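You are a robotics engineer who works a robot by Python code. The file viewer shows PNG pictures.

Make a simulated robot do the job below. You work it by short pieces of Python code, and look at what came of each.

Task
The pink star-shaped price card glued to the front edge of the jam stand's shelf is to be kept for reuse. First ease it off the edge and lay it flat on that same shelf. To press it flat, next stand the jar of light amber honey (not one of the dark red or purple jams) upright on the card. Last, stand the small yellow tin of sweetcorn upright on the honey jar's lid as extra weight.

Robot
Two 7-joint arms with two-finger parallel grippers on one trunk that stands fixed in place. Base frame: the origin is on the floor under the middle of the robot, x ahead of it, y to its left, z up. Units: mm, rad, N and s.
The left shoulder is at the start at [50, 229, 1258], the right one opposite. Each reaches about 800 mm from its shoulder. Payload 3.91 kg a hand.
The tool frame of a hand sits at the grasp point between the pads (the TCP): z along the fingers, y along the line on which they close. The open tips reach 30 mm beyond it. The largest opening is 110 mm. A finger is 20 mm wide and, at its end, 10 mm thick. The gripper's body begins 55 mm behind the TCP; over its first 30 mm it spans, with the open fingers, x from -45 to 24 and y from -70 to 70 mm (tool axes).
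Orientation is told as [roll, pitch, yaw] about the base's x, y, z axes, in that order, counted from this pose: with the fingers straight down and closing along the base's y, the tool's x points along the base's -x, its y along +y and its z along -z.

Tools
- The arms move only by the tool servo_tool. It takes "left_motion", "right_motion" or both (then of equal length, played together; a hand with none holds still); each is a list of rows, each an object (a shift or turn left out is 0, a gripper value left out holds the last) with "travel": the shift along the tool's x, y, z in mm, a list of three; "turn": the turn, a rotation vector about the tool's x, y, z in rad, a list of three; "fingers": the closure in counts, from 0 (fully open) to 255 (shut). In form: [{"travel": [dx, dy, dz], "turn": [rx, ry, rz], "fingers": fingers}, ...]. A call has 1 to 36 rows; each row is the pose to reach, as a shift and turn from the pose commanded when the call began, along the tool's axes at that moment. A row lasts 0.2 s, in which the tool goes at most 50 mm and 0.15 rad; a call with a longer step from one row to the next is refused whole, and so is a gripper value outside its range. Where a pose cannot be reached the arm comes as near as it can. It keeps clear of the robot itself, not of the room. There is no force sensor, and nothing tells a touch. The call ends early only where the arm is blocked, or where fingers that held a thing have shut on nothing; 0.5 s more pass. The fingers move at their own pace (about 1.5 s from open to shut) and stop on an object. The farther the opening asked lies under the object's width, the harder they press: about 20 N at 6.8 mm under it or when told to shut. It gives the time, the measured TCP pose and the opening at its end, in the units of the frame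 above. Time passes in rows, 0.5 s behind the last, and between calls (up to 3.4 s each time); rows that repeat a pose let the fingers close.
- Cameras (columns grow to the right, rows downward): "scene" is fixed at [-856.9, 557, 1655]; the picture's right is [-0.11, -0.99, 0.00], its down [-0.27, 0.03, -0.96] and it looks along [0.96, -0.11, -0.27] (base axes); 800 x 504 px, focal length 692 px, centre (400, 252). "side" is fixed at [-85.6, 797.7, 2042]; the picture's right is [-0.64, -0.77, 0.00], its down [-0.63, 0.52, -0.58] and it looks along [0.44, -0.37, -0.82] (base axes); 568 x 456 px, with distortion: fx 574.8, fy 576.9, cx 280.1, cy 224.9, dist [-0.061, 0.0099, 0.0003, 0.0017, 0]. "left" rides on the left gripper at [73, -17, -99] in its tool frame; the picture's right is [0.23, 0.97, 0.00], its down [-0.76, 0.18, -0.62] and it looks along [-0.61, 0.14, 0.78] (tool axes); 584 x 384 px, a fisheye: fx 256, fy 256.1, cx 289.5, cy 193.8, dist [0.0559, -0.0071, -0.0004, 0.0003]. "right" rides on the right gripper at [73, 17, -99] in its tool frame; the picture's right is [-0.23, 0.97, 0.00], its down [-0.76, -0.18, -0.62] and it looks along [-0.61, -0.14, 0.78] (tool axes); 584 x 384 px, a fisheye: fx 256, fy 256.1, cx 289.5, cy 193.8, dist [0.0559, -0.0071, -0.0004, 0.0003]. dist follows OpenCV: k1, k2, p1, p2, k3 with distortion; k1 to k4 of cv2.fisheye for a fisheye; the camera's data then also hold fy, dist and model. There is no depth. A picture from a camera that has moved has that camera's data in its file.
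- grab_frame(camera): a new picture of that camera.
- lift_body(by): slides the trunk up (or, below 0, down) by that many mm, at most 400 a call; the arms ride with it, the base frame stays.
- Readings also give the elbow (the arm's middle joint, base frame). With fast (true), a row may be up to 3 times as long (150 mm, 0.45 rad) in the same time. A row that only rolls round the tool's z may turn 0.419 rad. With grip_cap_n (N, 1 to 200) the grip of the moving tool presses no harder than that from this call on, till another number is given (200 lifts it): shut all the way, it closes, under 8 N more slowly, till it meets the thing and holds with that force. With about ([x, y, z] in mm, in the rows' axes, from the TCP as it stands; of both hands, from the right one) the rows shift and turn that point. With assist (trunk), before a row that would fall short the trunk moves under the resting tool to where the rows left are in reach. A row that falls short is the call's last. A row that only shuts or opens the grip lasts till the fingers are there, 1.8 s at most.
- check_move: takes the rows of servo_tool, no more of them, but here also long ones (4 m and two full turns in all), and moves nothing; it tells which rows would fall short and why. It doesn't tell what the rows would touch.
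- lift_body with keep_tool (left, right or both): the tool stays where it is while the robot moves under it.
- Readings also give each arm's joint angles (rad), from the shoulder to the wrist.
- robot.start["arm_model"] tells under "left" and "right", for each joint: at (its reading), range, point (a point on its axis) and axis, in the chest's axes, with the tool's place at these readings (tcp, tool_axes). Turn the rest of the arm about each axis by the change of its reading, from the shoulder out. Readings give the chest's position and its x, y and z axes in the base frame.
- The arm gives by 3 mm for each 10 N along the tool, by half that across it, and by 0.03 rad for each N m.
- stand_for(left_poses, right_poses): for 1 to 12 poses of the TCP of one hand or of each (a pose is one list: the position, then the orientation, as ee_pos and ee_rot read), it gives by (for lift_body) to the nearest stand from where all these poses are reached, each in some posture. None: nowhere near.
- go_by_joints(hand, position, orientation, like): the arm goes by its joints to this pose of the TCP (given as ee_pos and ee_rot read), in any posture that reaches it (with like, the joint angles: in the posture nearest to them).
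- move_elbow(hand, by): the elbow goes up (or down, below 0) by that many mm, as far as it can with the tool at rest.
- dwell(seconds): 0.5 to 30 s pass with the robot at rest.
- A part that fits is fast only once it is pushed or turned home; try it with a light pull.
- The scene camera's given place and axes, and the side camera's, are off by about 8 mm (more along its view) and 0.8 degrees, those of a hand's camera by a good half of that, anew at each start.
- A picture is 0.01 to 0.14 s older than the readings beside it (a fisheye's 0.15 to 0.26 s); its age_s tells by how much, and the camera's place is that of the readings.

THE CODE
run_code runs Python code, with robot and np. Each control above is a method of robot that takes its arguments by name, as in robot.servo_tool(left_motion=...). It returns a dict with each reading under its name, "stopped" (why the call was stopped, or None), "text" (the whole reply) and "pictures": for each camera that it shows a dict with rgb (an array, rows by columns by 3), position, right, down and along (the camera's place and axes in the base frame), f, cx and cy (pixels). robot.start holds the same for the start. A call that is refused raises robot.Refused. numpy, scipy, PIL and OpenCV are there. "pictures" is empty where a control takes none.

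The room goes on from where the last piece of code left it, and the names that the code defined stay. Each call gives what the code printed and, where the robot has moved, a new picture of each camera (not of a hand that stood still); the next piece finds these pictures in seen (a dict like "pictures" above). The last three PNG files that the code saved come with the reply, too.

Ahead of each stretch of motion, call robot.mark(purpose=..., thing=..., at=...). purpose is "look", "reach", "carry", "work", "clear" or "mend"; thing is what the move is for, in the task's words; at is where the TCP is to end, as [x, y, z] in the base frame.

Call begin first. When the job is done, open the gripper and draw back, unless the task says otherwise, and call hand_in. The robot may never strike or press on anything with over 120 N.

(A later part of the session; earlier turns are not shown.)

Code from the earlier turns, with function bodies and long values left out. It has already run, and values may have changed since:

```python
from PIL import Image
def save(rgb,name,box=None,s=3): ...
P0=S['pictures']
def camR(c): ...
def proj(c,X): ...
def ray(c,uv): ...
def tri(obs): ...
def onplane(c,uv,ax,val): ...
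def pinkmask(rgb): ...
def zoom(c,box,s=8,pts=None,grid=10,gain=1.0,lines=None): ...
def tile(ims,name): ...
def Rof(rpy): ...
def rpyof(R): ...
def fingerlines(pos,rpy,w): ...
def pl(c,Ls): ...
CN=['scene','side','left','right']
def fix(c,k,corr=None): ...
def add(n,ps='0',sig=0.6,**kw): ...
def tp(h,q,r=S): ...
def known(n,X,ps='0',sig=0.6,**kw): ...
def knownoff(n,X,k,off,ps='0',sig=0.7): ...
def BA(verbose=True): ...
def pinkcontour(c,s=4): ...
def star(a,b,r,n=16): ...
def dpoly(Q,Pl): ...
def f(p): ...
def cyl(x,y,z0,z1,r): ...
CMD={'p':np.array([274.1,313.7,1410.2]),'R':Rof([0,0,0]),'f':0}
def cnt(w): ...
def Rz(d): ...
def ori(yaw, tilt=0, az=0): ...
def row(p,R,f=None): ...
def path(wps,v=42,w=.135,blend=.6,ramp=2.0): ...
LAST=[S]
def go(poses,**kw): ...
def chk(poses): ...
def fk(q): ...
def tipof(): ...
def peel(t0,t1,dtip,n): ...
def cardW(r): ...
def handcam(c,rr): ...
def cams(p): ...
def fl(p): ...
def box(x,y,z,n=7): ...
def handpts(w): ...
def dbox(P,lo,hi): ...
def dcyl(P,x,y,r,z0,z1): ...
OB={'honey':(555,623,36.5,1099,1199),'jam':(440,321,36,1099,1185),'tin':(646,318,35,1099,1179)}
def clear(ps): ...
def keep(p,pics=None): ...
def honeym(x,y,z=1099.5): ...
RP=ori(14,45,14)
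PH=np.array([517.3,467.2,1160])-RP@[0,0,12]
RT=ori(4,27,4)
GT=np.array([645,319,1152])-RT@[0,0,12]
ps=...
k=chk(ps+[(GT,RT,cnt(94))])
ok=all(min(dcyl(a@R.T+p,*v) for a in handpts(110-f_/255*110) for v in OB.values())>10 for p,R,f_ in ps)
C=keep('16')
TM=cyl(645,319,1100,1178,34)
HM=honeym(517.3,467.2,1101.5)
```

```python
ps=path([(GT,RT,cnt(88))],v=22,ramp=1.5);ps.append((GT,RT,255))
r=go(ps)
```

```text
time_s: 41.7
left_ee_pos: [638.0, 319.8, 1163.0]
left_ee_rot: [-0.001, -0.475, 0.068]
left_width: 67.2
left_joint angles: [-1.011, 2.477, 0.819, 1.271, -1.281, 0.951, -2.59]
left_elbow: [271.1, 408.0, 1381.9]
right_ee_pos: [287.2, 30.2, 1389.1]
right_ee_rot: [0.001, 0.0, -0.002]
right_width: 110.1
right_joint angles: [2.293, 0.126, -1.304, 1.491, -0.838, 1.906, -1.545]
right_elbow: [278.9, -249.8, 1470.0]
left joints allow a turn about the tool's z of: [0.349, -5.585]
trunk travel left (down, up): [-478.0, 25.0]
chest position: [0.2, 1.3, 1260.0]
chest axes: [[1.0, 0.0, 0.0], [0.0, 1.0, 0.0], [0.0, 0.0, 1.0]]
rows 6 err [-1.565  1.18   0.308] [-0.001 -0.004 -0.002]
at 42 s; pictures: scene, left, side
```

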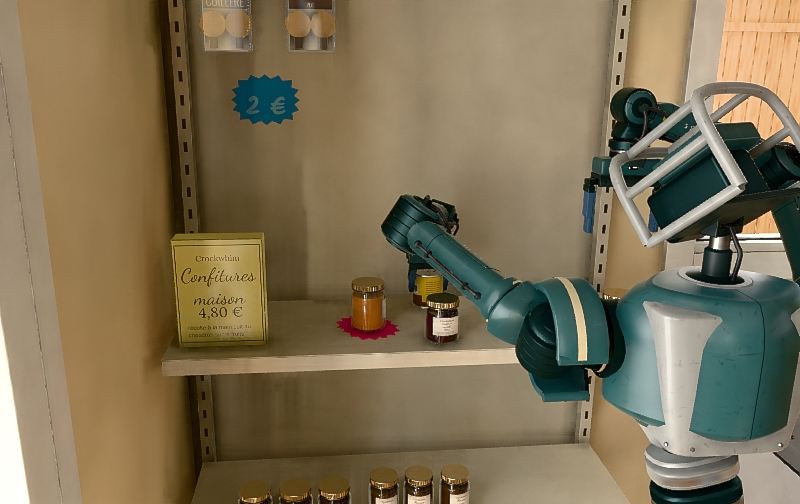

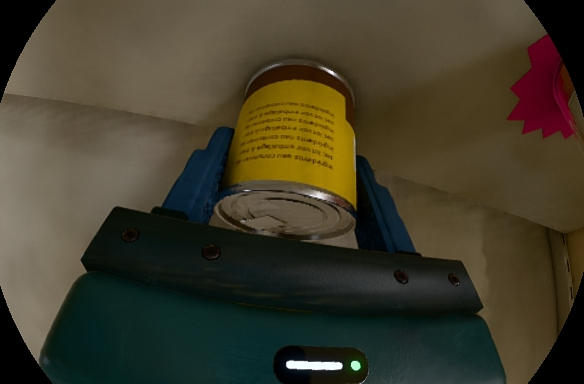

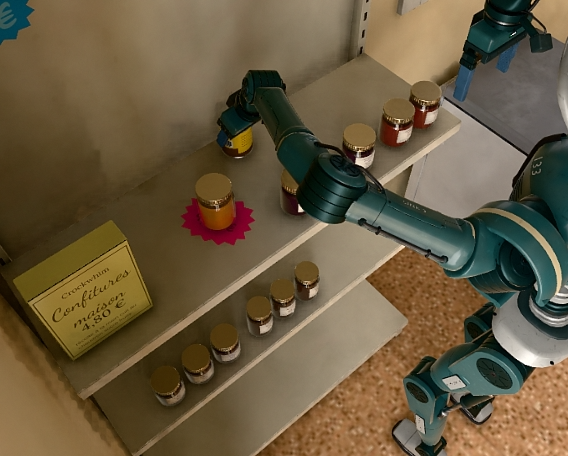

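```python
C=keep('17');r=LAST[0]
Rg=Rof(r['left_ee_rot']);tb=Rg.T@(np.array([645,319,1100])-r['left_ee_pos']);print(tb);tb[1]=0;tax=Rg.T@[0,0,1]
RS=ori(15,27.2,15);PT=np.array([517.6,466.7,1201])-RS@tb;print(PT)
ps=path([(GT+[-6,2,55],None),((590,365,1285),ori(8,27,8)),(PT+[6,-7,32],RS),(PT+[0,0,10],RS)],v=32,blend=.5)
for p,R,f_ in ps:
    b=p+R@tb;print(b.round(0),'gap honey %.0f jam %.0f'%(np.hypot(b[0]-517.6,b[1]-466.7)-71,np.hypot(b[0]-440,b[1]-321)-71))
clear(ps);k=chk(ps+[(PT,RS,255)])
ok=all(min(dcyl(a@R.T+p,*OB[o]) for a in handpts(68) for o in('honey','jam'))>15 and dcyl((p+R@tb)[None],517.6,466.7,71,1099,1201)>9 for p,R,f_ in ps);print(ok)
if ok and 'every row is in reach' in k['text']:
    robot.mark(purpose='carry',thing='small yellow tin of sweetcorn',at=[float(v) for v in PT])
    r=go(ps)
```

```text
[22.65  -1.215 59.196]
[ 510.923  464.911 1264.003]
[ 645.  319. 1107.] gap honey 124 jam 134
[ 643.  320. 1128.] gap honey 122 jam 132
[ 637.  325. 1155.] gap honey 115 jam 126
[ 625.  337. 1178.] gap honey 98 jam 115
[ 611.  351. 1199.] gap honey 78 jam 103
[ 597.  366. 1217.] gap honey 57 jam 92
[ 580.  387. 1224.] gap honey 30 jam 84
[ 562.  410. 1227.] gap honey 1 jam 80
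[ 545.  433. 1230.] gap honey -28 jam 82
[ 528.  454. 1228.] gap honey -54 jam 88
[ 520.  464. 1217.] gap honey -68 jam 93
[ 518.  467. 1211.] gap honey -71 jam 94
[ 639.  319. 1170.] sign 303 wall 35 shelf 39 honey 70/125 jam 26/132 tin 34/0
[ 636.  320. 1191.] sign 301 wall 38 shelf 60 honey 74/127 jam 38/136 tin 54/0
[ 630.  324. 1218.] sign 296 wall 43 shelf 87 honey 82/127 jam 60/142 tin 82/8
[ 619.  336. 1241.] sign 282 wall 55 shelf 110 honey 89/117 jam 81/143 tin 106/31
[ 605.  350. 1262.] sign 267 wall 69 shelf 131 honey 102/108 jam 102/142 tin 130/52
[ 590.  366. 1280.] sign 251 wall 82 shelf 149 honey 116/95 jam 120/140 tin 151/75
[ 573.  386. 1287.] sign 229 wall 97 shelf 156 honey 123/78 jam 127/135 tin 163/93
[ 556.  409. 1290.] sign 205 wall 113 shelf 159 honey 126/63 jam 130/132 tin 173/114
[ 538.  431. 1293.] sign 182 wall 129 shelf 161 honey 129/59 jam 133/134 tin 185/136
[ 522.  452. 1291.] sign 160 wall 144 shelf 160 honey 128/58 jam 134/137 tin 194/157
[ 513.  462. 1280.] sign 146 wall 151 shelf 148 honey 117/46 jam 127/135 tin 191/162
[ 511.  465. 1274.] sign 142 wall 154 shelf 143 honey 111/41 jam 123/134 tin 189/162
every row is in reach
True
time_s: 44.6
left_ee_pos: [511.2, 465.1, 1273.9]
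left_ee_rot: [-0.002, -0.478, 0.258]
left_width: 67.2
left_joint angles: [-0.485, 2.053, 0.686, 1.517, -1.386, 1.311, -2.618]
left_elbow: [136.2, 497.4, 1391.0]
right_ee_pos: [287.5, 30.4, 1389.0]
right_ee_rot: [0.001, 0.0, -0.002]
right_width: 110.1
right_joint angles: [2.293, 0.126, -1.304, 1.489, -0.838, 1.908, -1.545]
right_elbow: [278.9, -249.8, 1470.0]
left joints allow a turn about the tool's z of: [0.349, -5.934]
trunk travel left (down, up): [-478.0, 25.0]
chest position: [0.5, 1.5, 1259.4]
chest axes: [[1.0, 0.0, -0.0003], [0.0, 1.0, -0.0002], [0.0003, 0.0002, 1.0]]
rows 12 err [ 0.277  0.189 -0.103] [-0.001 -0.004 -0.005]
at 45 s; pictures: scene, left, side
```

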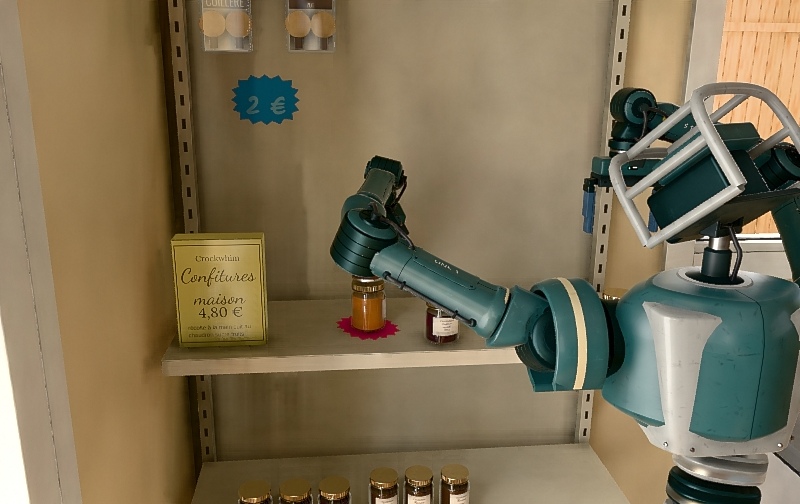

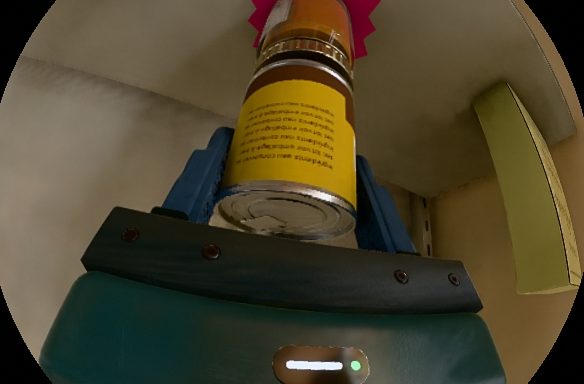

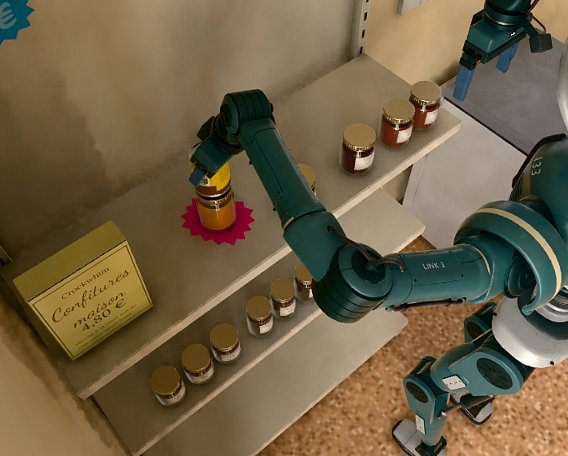

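```python
C=keep('18');r=LAST[0];b=tp('left',tb,r);print(b,Rof(r['left_ee_rot'])@tax)
M=cyl(b[0],b[1],b[2],b[2]+78,34)+cyl(517.6,466.7,1189,1200.5,33.5)
tile([zoom(C['left'],(225,0,385,130),6,gain=2.2,lines=pl(C['left'],M)),zoom(C['left'],(225,0,385,130),6,gain=2.2)],'a.png')
tile([zoom(C['scene'],(335,255,400,310),11,lines=pl(C['scene'],M),gain=1.8),zoom(C['side'],(180,145,250,220),11,lines=pl(C['side'],M),gain=1.8)],'b.png')
```

```text
[ 518.114  466.802 1210.92 ] [-0.003  0.     1.   ]
at 45 s; pictures: a.png, b.png
```

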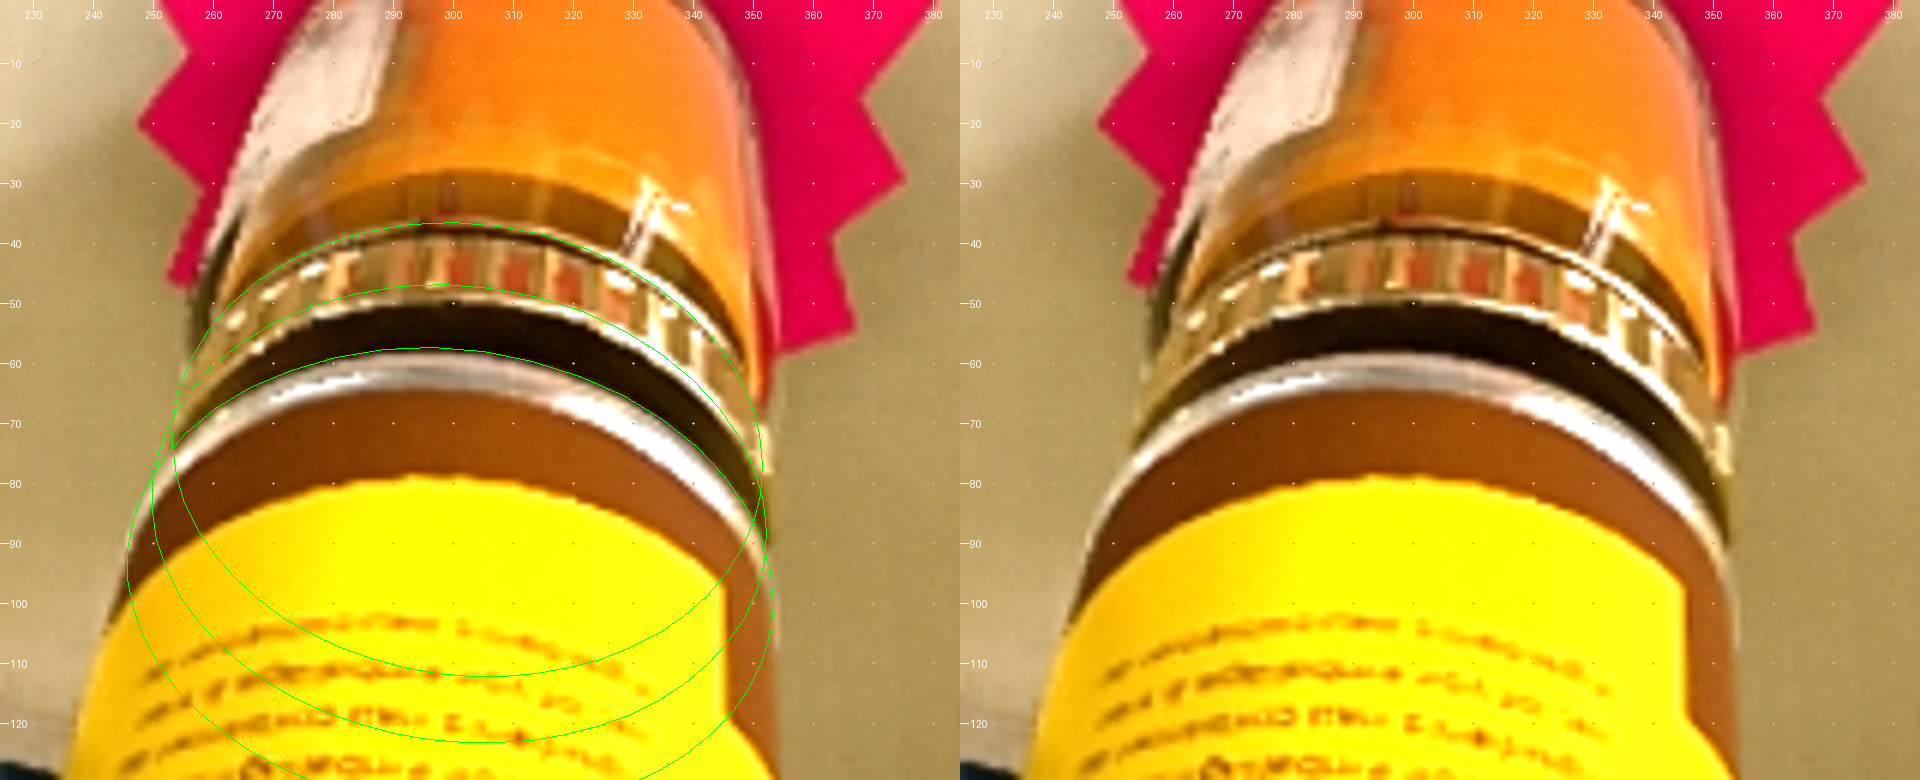

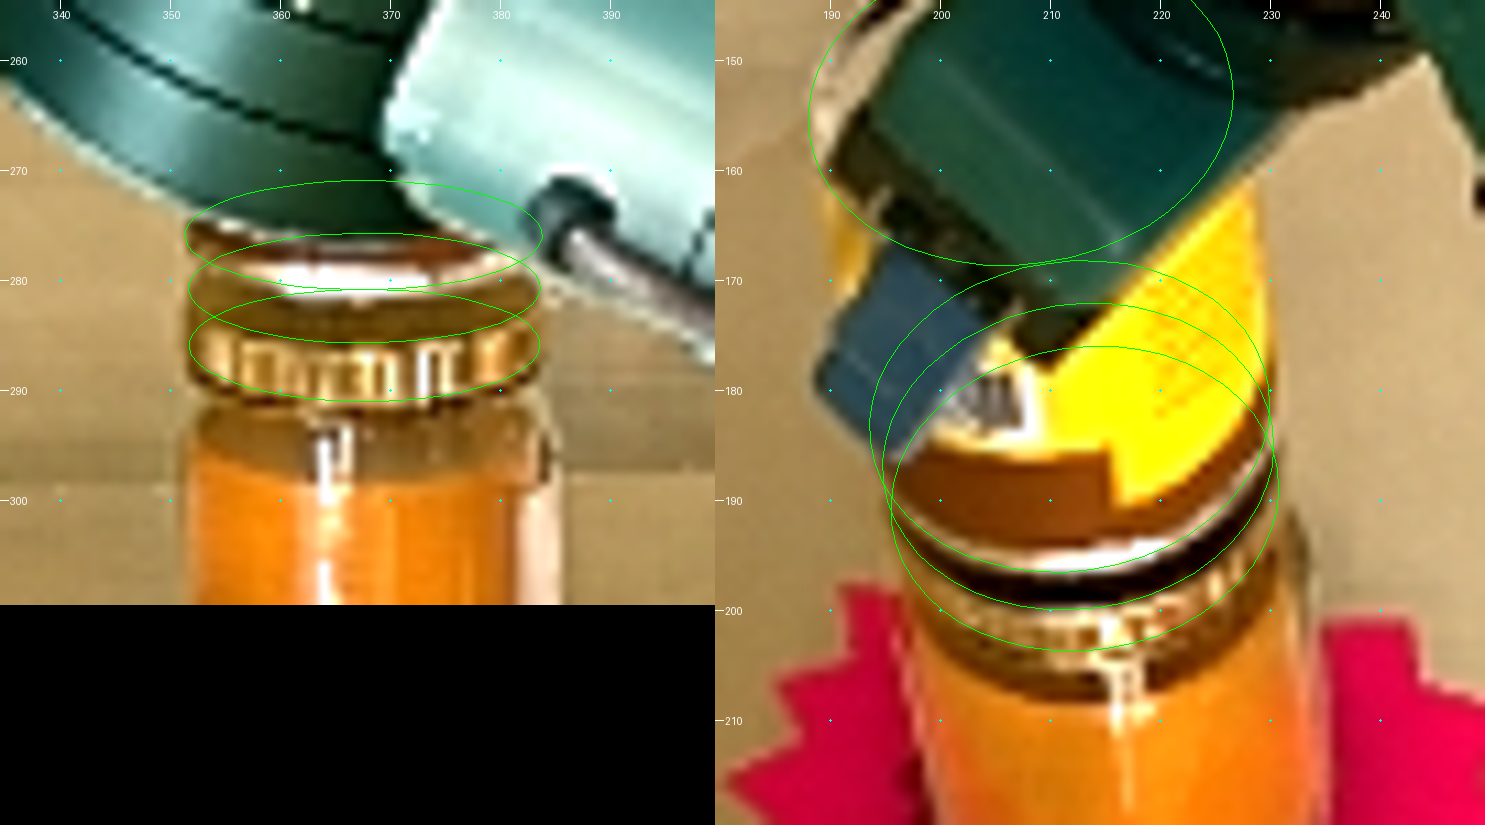

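```python
r=go([(PT+[0,0,dz],RS,255) for dz in(7,4,1.8,.4,-.4)])
if r['left_ee_pos'][2]<1268:
    robot.mark(purpose='clear',thing='small yellow tin of sweetcorn',at=[390,400,1400])
    r=go([(CMD['p'],RS,cnt(100))])
```

```text
time_s: 45.8
left_ee_pos: [510.3, 464.8, 1263.5]
left_ee_rot: [-0.002, -0.476, 0.26]
left_width: 67.2
left_joint angles: [-0.49, 2.039, 0.674, 1.538, -1.4, 1.293, -2.608]
left_elbow: [135.2, 497.1, 1385.8]
right_ee_pos: [287.4, 30.4, 1389.0]
right_ee_rot: [0.001, 0.0, -0.002]
right_width: 110.1
right_joint angles: [2.293, 0.126, -1.304, 1.489, -0.838, 1.908, -1.545]
right_elbow: [278.9, -249.8, 1470.0]
left joints allow a turn about the tool's z of: [0.349, -5.934]
trunk travel left (down, up): [-478.0, 25.0]
chest position: [0.4, 1.5, 1259.5]
chest axes: [[1.0, 0.0, -0.0002], [0.0, 1.0, -0.0002], [0.0002, 0.0002, 1.0]]
rows 5 err [-0.623 -0.111 -0.103] [-0.001 -0.002 -0.003]
time_s: 46.6
left_ee_pos: [510.5, 464.8, 1263.6]
left_ee_rot: [-0.002, -0.478, 0.258]
left_width: 100.3
left_joint angles: [-0.492, 2.04, 0.674, 1.534, -1.398, 1.292, -2.609]
left_elbow: [135.2, 497.1, 1385.8]
right_ee_pos: [287.1, 30.2, 1389.0]
right_ee_rot: [0.001, 0.0, -0.002]
right_width: 110.1
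right_joint angles: [2.293, 0.126, -1.304, 1.489, -0.838, 1.906, -1.545]
right_elbow: [278.9, -249.8, 1470.0]
left joints allow a turn about the tool's z of: [0.349, -5.934]
trunk travel left (down, up): [-478.0, 25.0]
chest position: [0.2, 1.3, 1259.5]
chest axes: [[1.0, 0.0, 0.0], [0.0, 1.0, 0.0], [0.0, 0.0, 1.0]]
rows 1 err [-0.423 -0.111 -0.003] [-0.001 -0.004 -0.005]
at 47 s; pictures: scene, left, side
```

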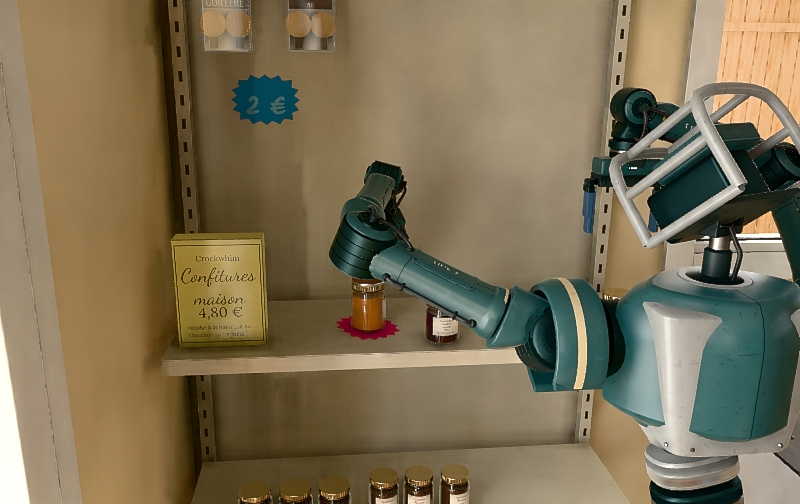

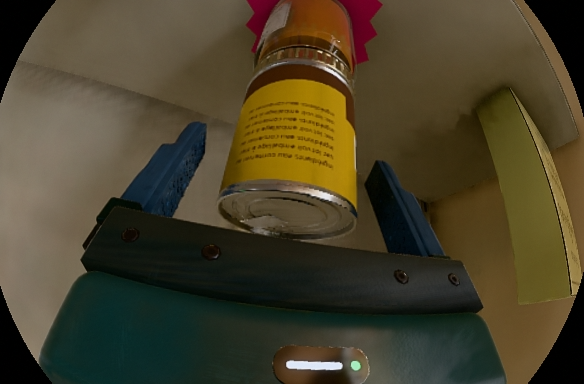

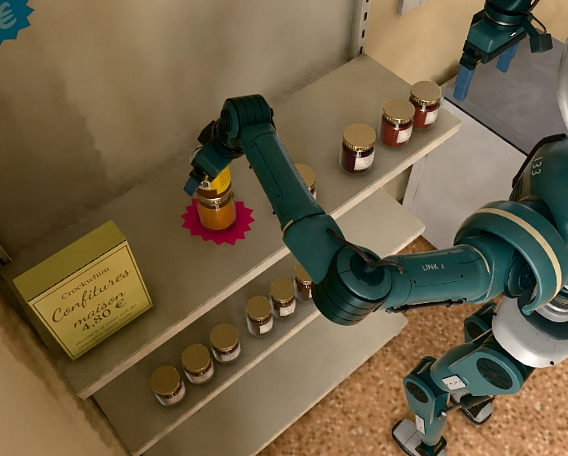

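```python
OB['tin']=(517.6,466.7,34.5,1200,1279)
ps=path([(PT-RS@[0,0,75],RS,0),((390,400,1400),ori(15,27,15),0)],v=38,blend=.5)
clear(ps);k=chk(ps)
if 'every row is in reach' in k['text']:r=go(ps)
```

```text
[ 507.  464. 1271.] sign 142 wall 152 shelf 140 honey 109/40 jam 120/102 tin 37/16
[ 496.  461. 1293.] sign 146 wall 163 shelf 162 honey 133/63 jam 143/108 tin 62/18
[ 480.  456. 1322.] sign 149 wall 178 shelf 190 honey 165/92 jam 173/121 tin 95/29
[ 460.  445. 1344.] sign 161 wall 198 shelf 213 honey 194/117 jam 197/134 tin 125/51
[ 437.  430. 1363.] sign 177 wall 221 shelf 232 honey 221/141 jam 216/147 tin 154/75
[ 413.  415. 1381.] sign 196 wall 245 shelf 250 honey 250/167 jam 235/165 tin 182/102
[ 396.  404. 1395.] sign 212 wall 263 shelf 264 honey 271/188 jam 251/179 tin 204/123
[ 390.  400. 1400.] sign 218 wall 268 shelf 269 honey 279/195 jam 256/184 tin 211/131
every row is in reach
time_s: 48.6
left_ee_pos: [389.8, 399.3, 1399.9]
left_ee_rot: [0.003, -0.472, 0.261]
left_width: 108.8
left_joint angles: [-0.108, 2.047, 0.806, 1.721, -1.257, 1.735, -2.442]
left_elbow: [81.5, 499.7, 1413.0]
right_ee_pos: [287.1, 30.2, 1389.0]
right_ee_rot: [0.001, 0.0, -0.002]
right_width: 110.1
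right_joint angles: [2.292, 0.126, -1.304, 1.492, -0.838, 1.904, -1.545]
right_elbow: [279.8, -250.5, 1467.5]
left joints allow a turn about the tool's z of: [0.524, -5.76]
trunk travel left (down, up): [-478.0, 25.0]
chest position: [0.8, -0.4, 1258.4]
chest axes: [[1.0, 0.0, 0.0], [0.0, 1.0, 0.0], [0.0, 0.0, 1.0]]
rows 8 err [-0.2 -0.7 -0.1] [ 0.003 -0.     0.001]
at 49 s; pictures: scene, left, side
```

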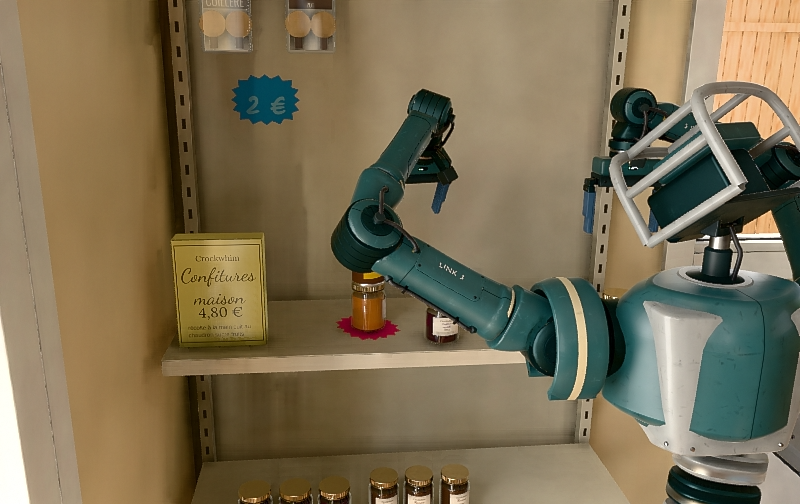

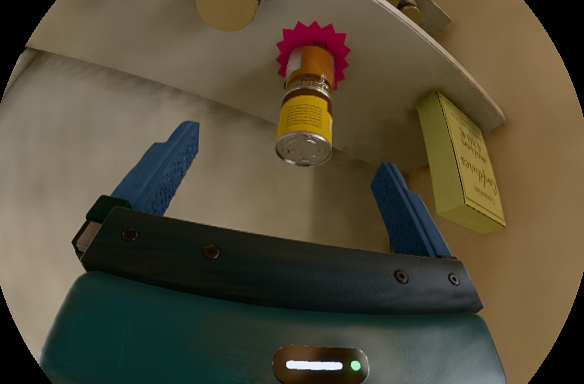

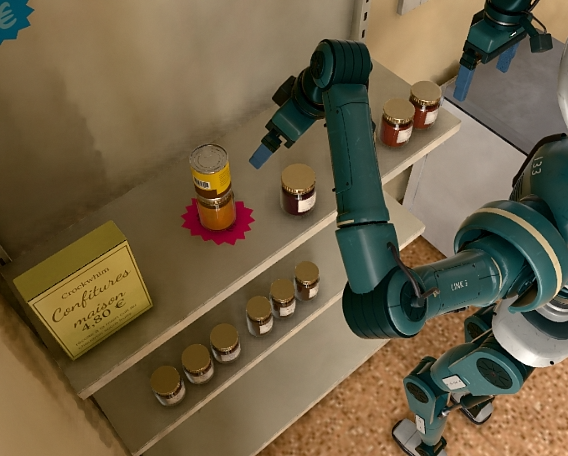

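```python
fresh={k:robot.grab_frame(camera=k)['pictures'][k] for k in CN}
C=keep('20',fresh)
M=cyl(517.6,466.7,1200.5,1278.5,34)
tile([zoom(C['side'],(165,130,275,255),7,gain=1.5,lines=pl(C['side'],M[1:])),zoom(C['left'],(255,10,370,180),5,gain=1.8,lines=pl(C['left'],M[1:]))],'a.png')
d=[]
for k in('side','right'):
    a=fresh[k]['rgb'].astype(float);b=P0[k]['rgb'].astype(float);a*=np.median(b)/np.median(a);d.append(Image.fromarray(np.clip(np.abs(a-b)*3,0,255).astype(np.uint8)))
tile(d,'b.png')
```

```text
at 49 s; pictures: a.png, b.png
```

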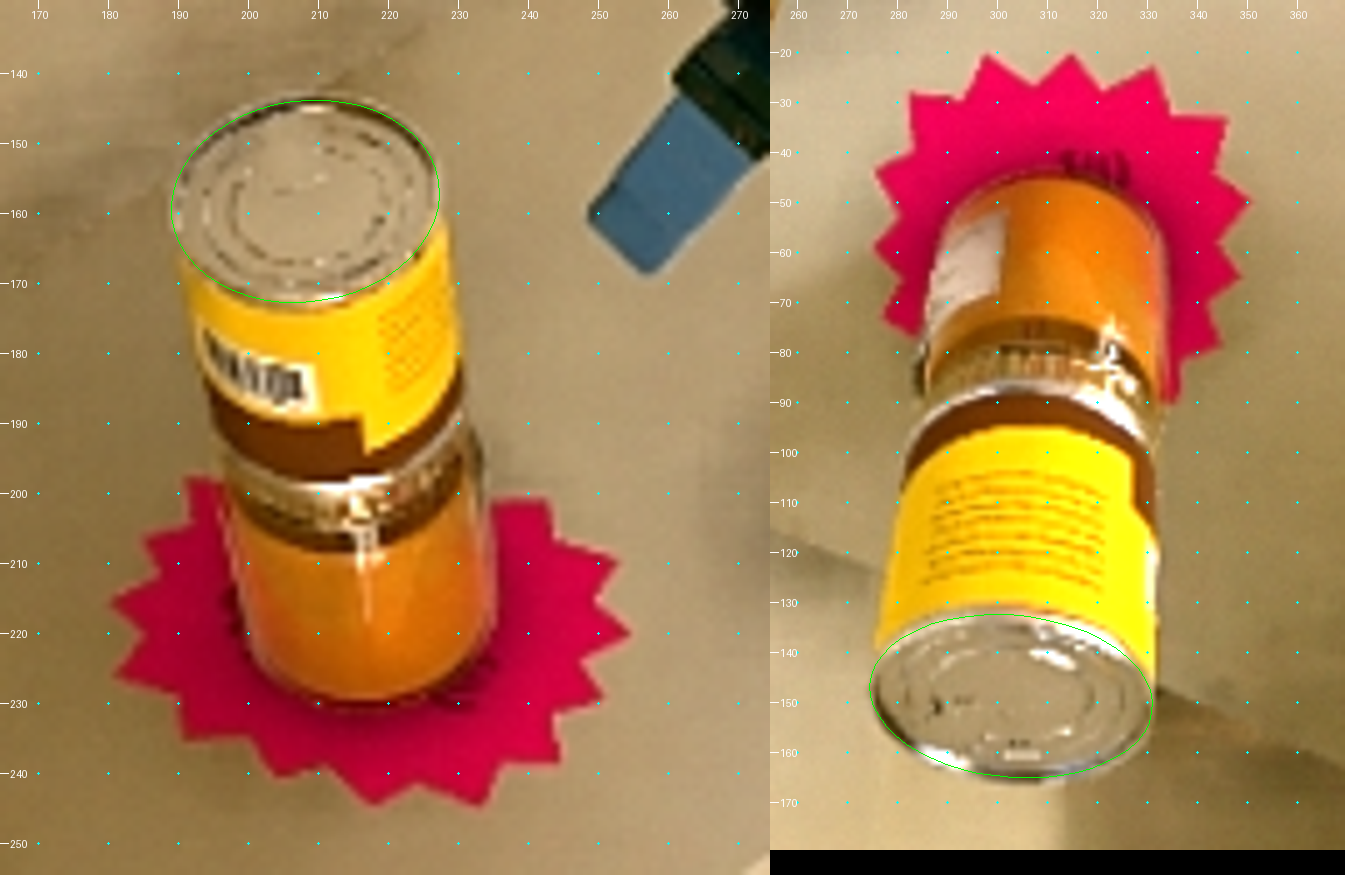

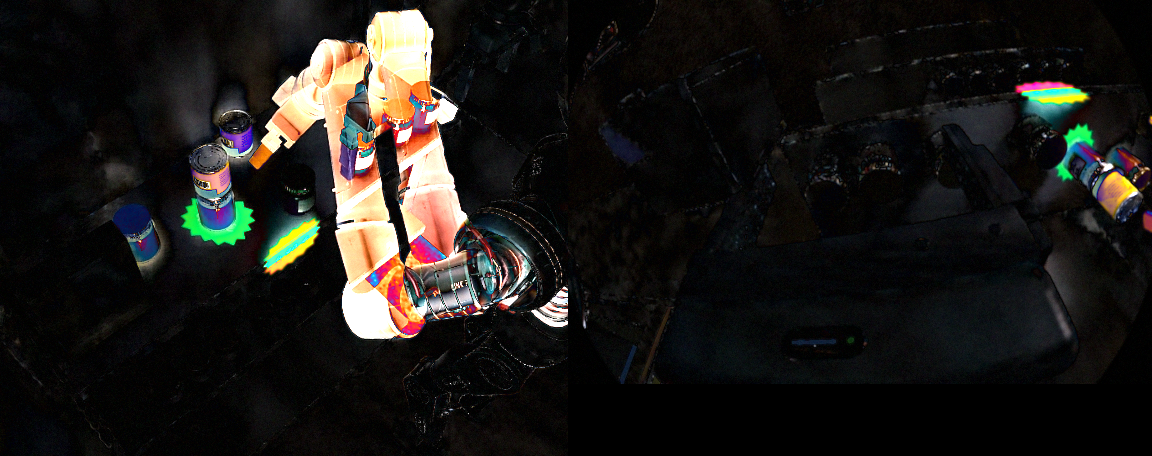

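Request:
hand_in()

```text
Handed in.
```

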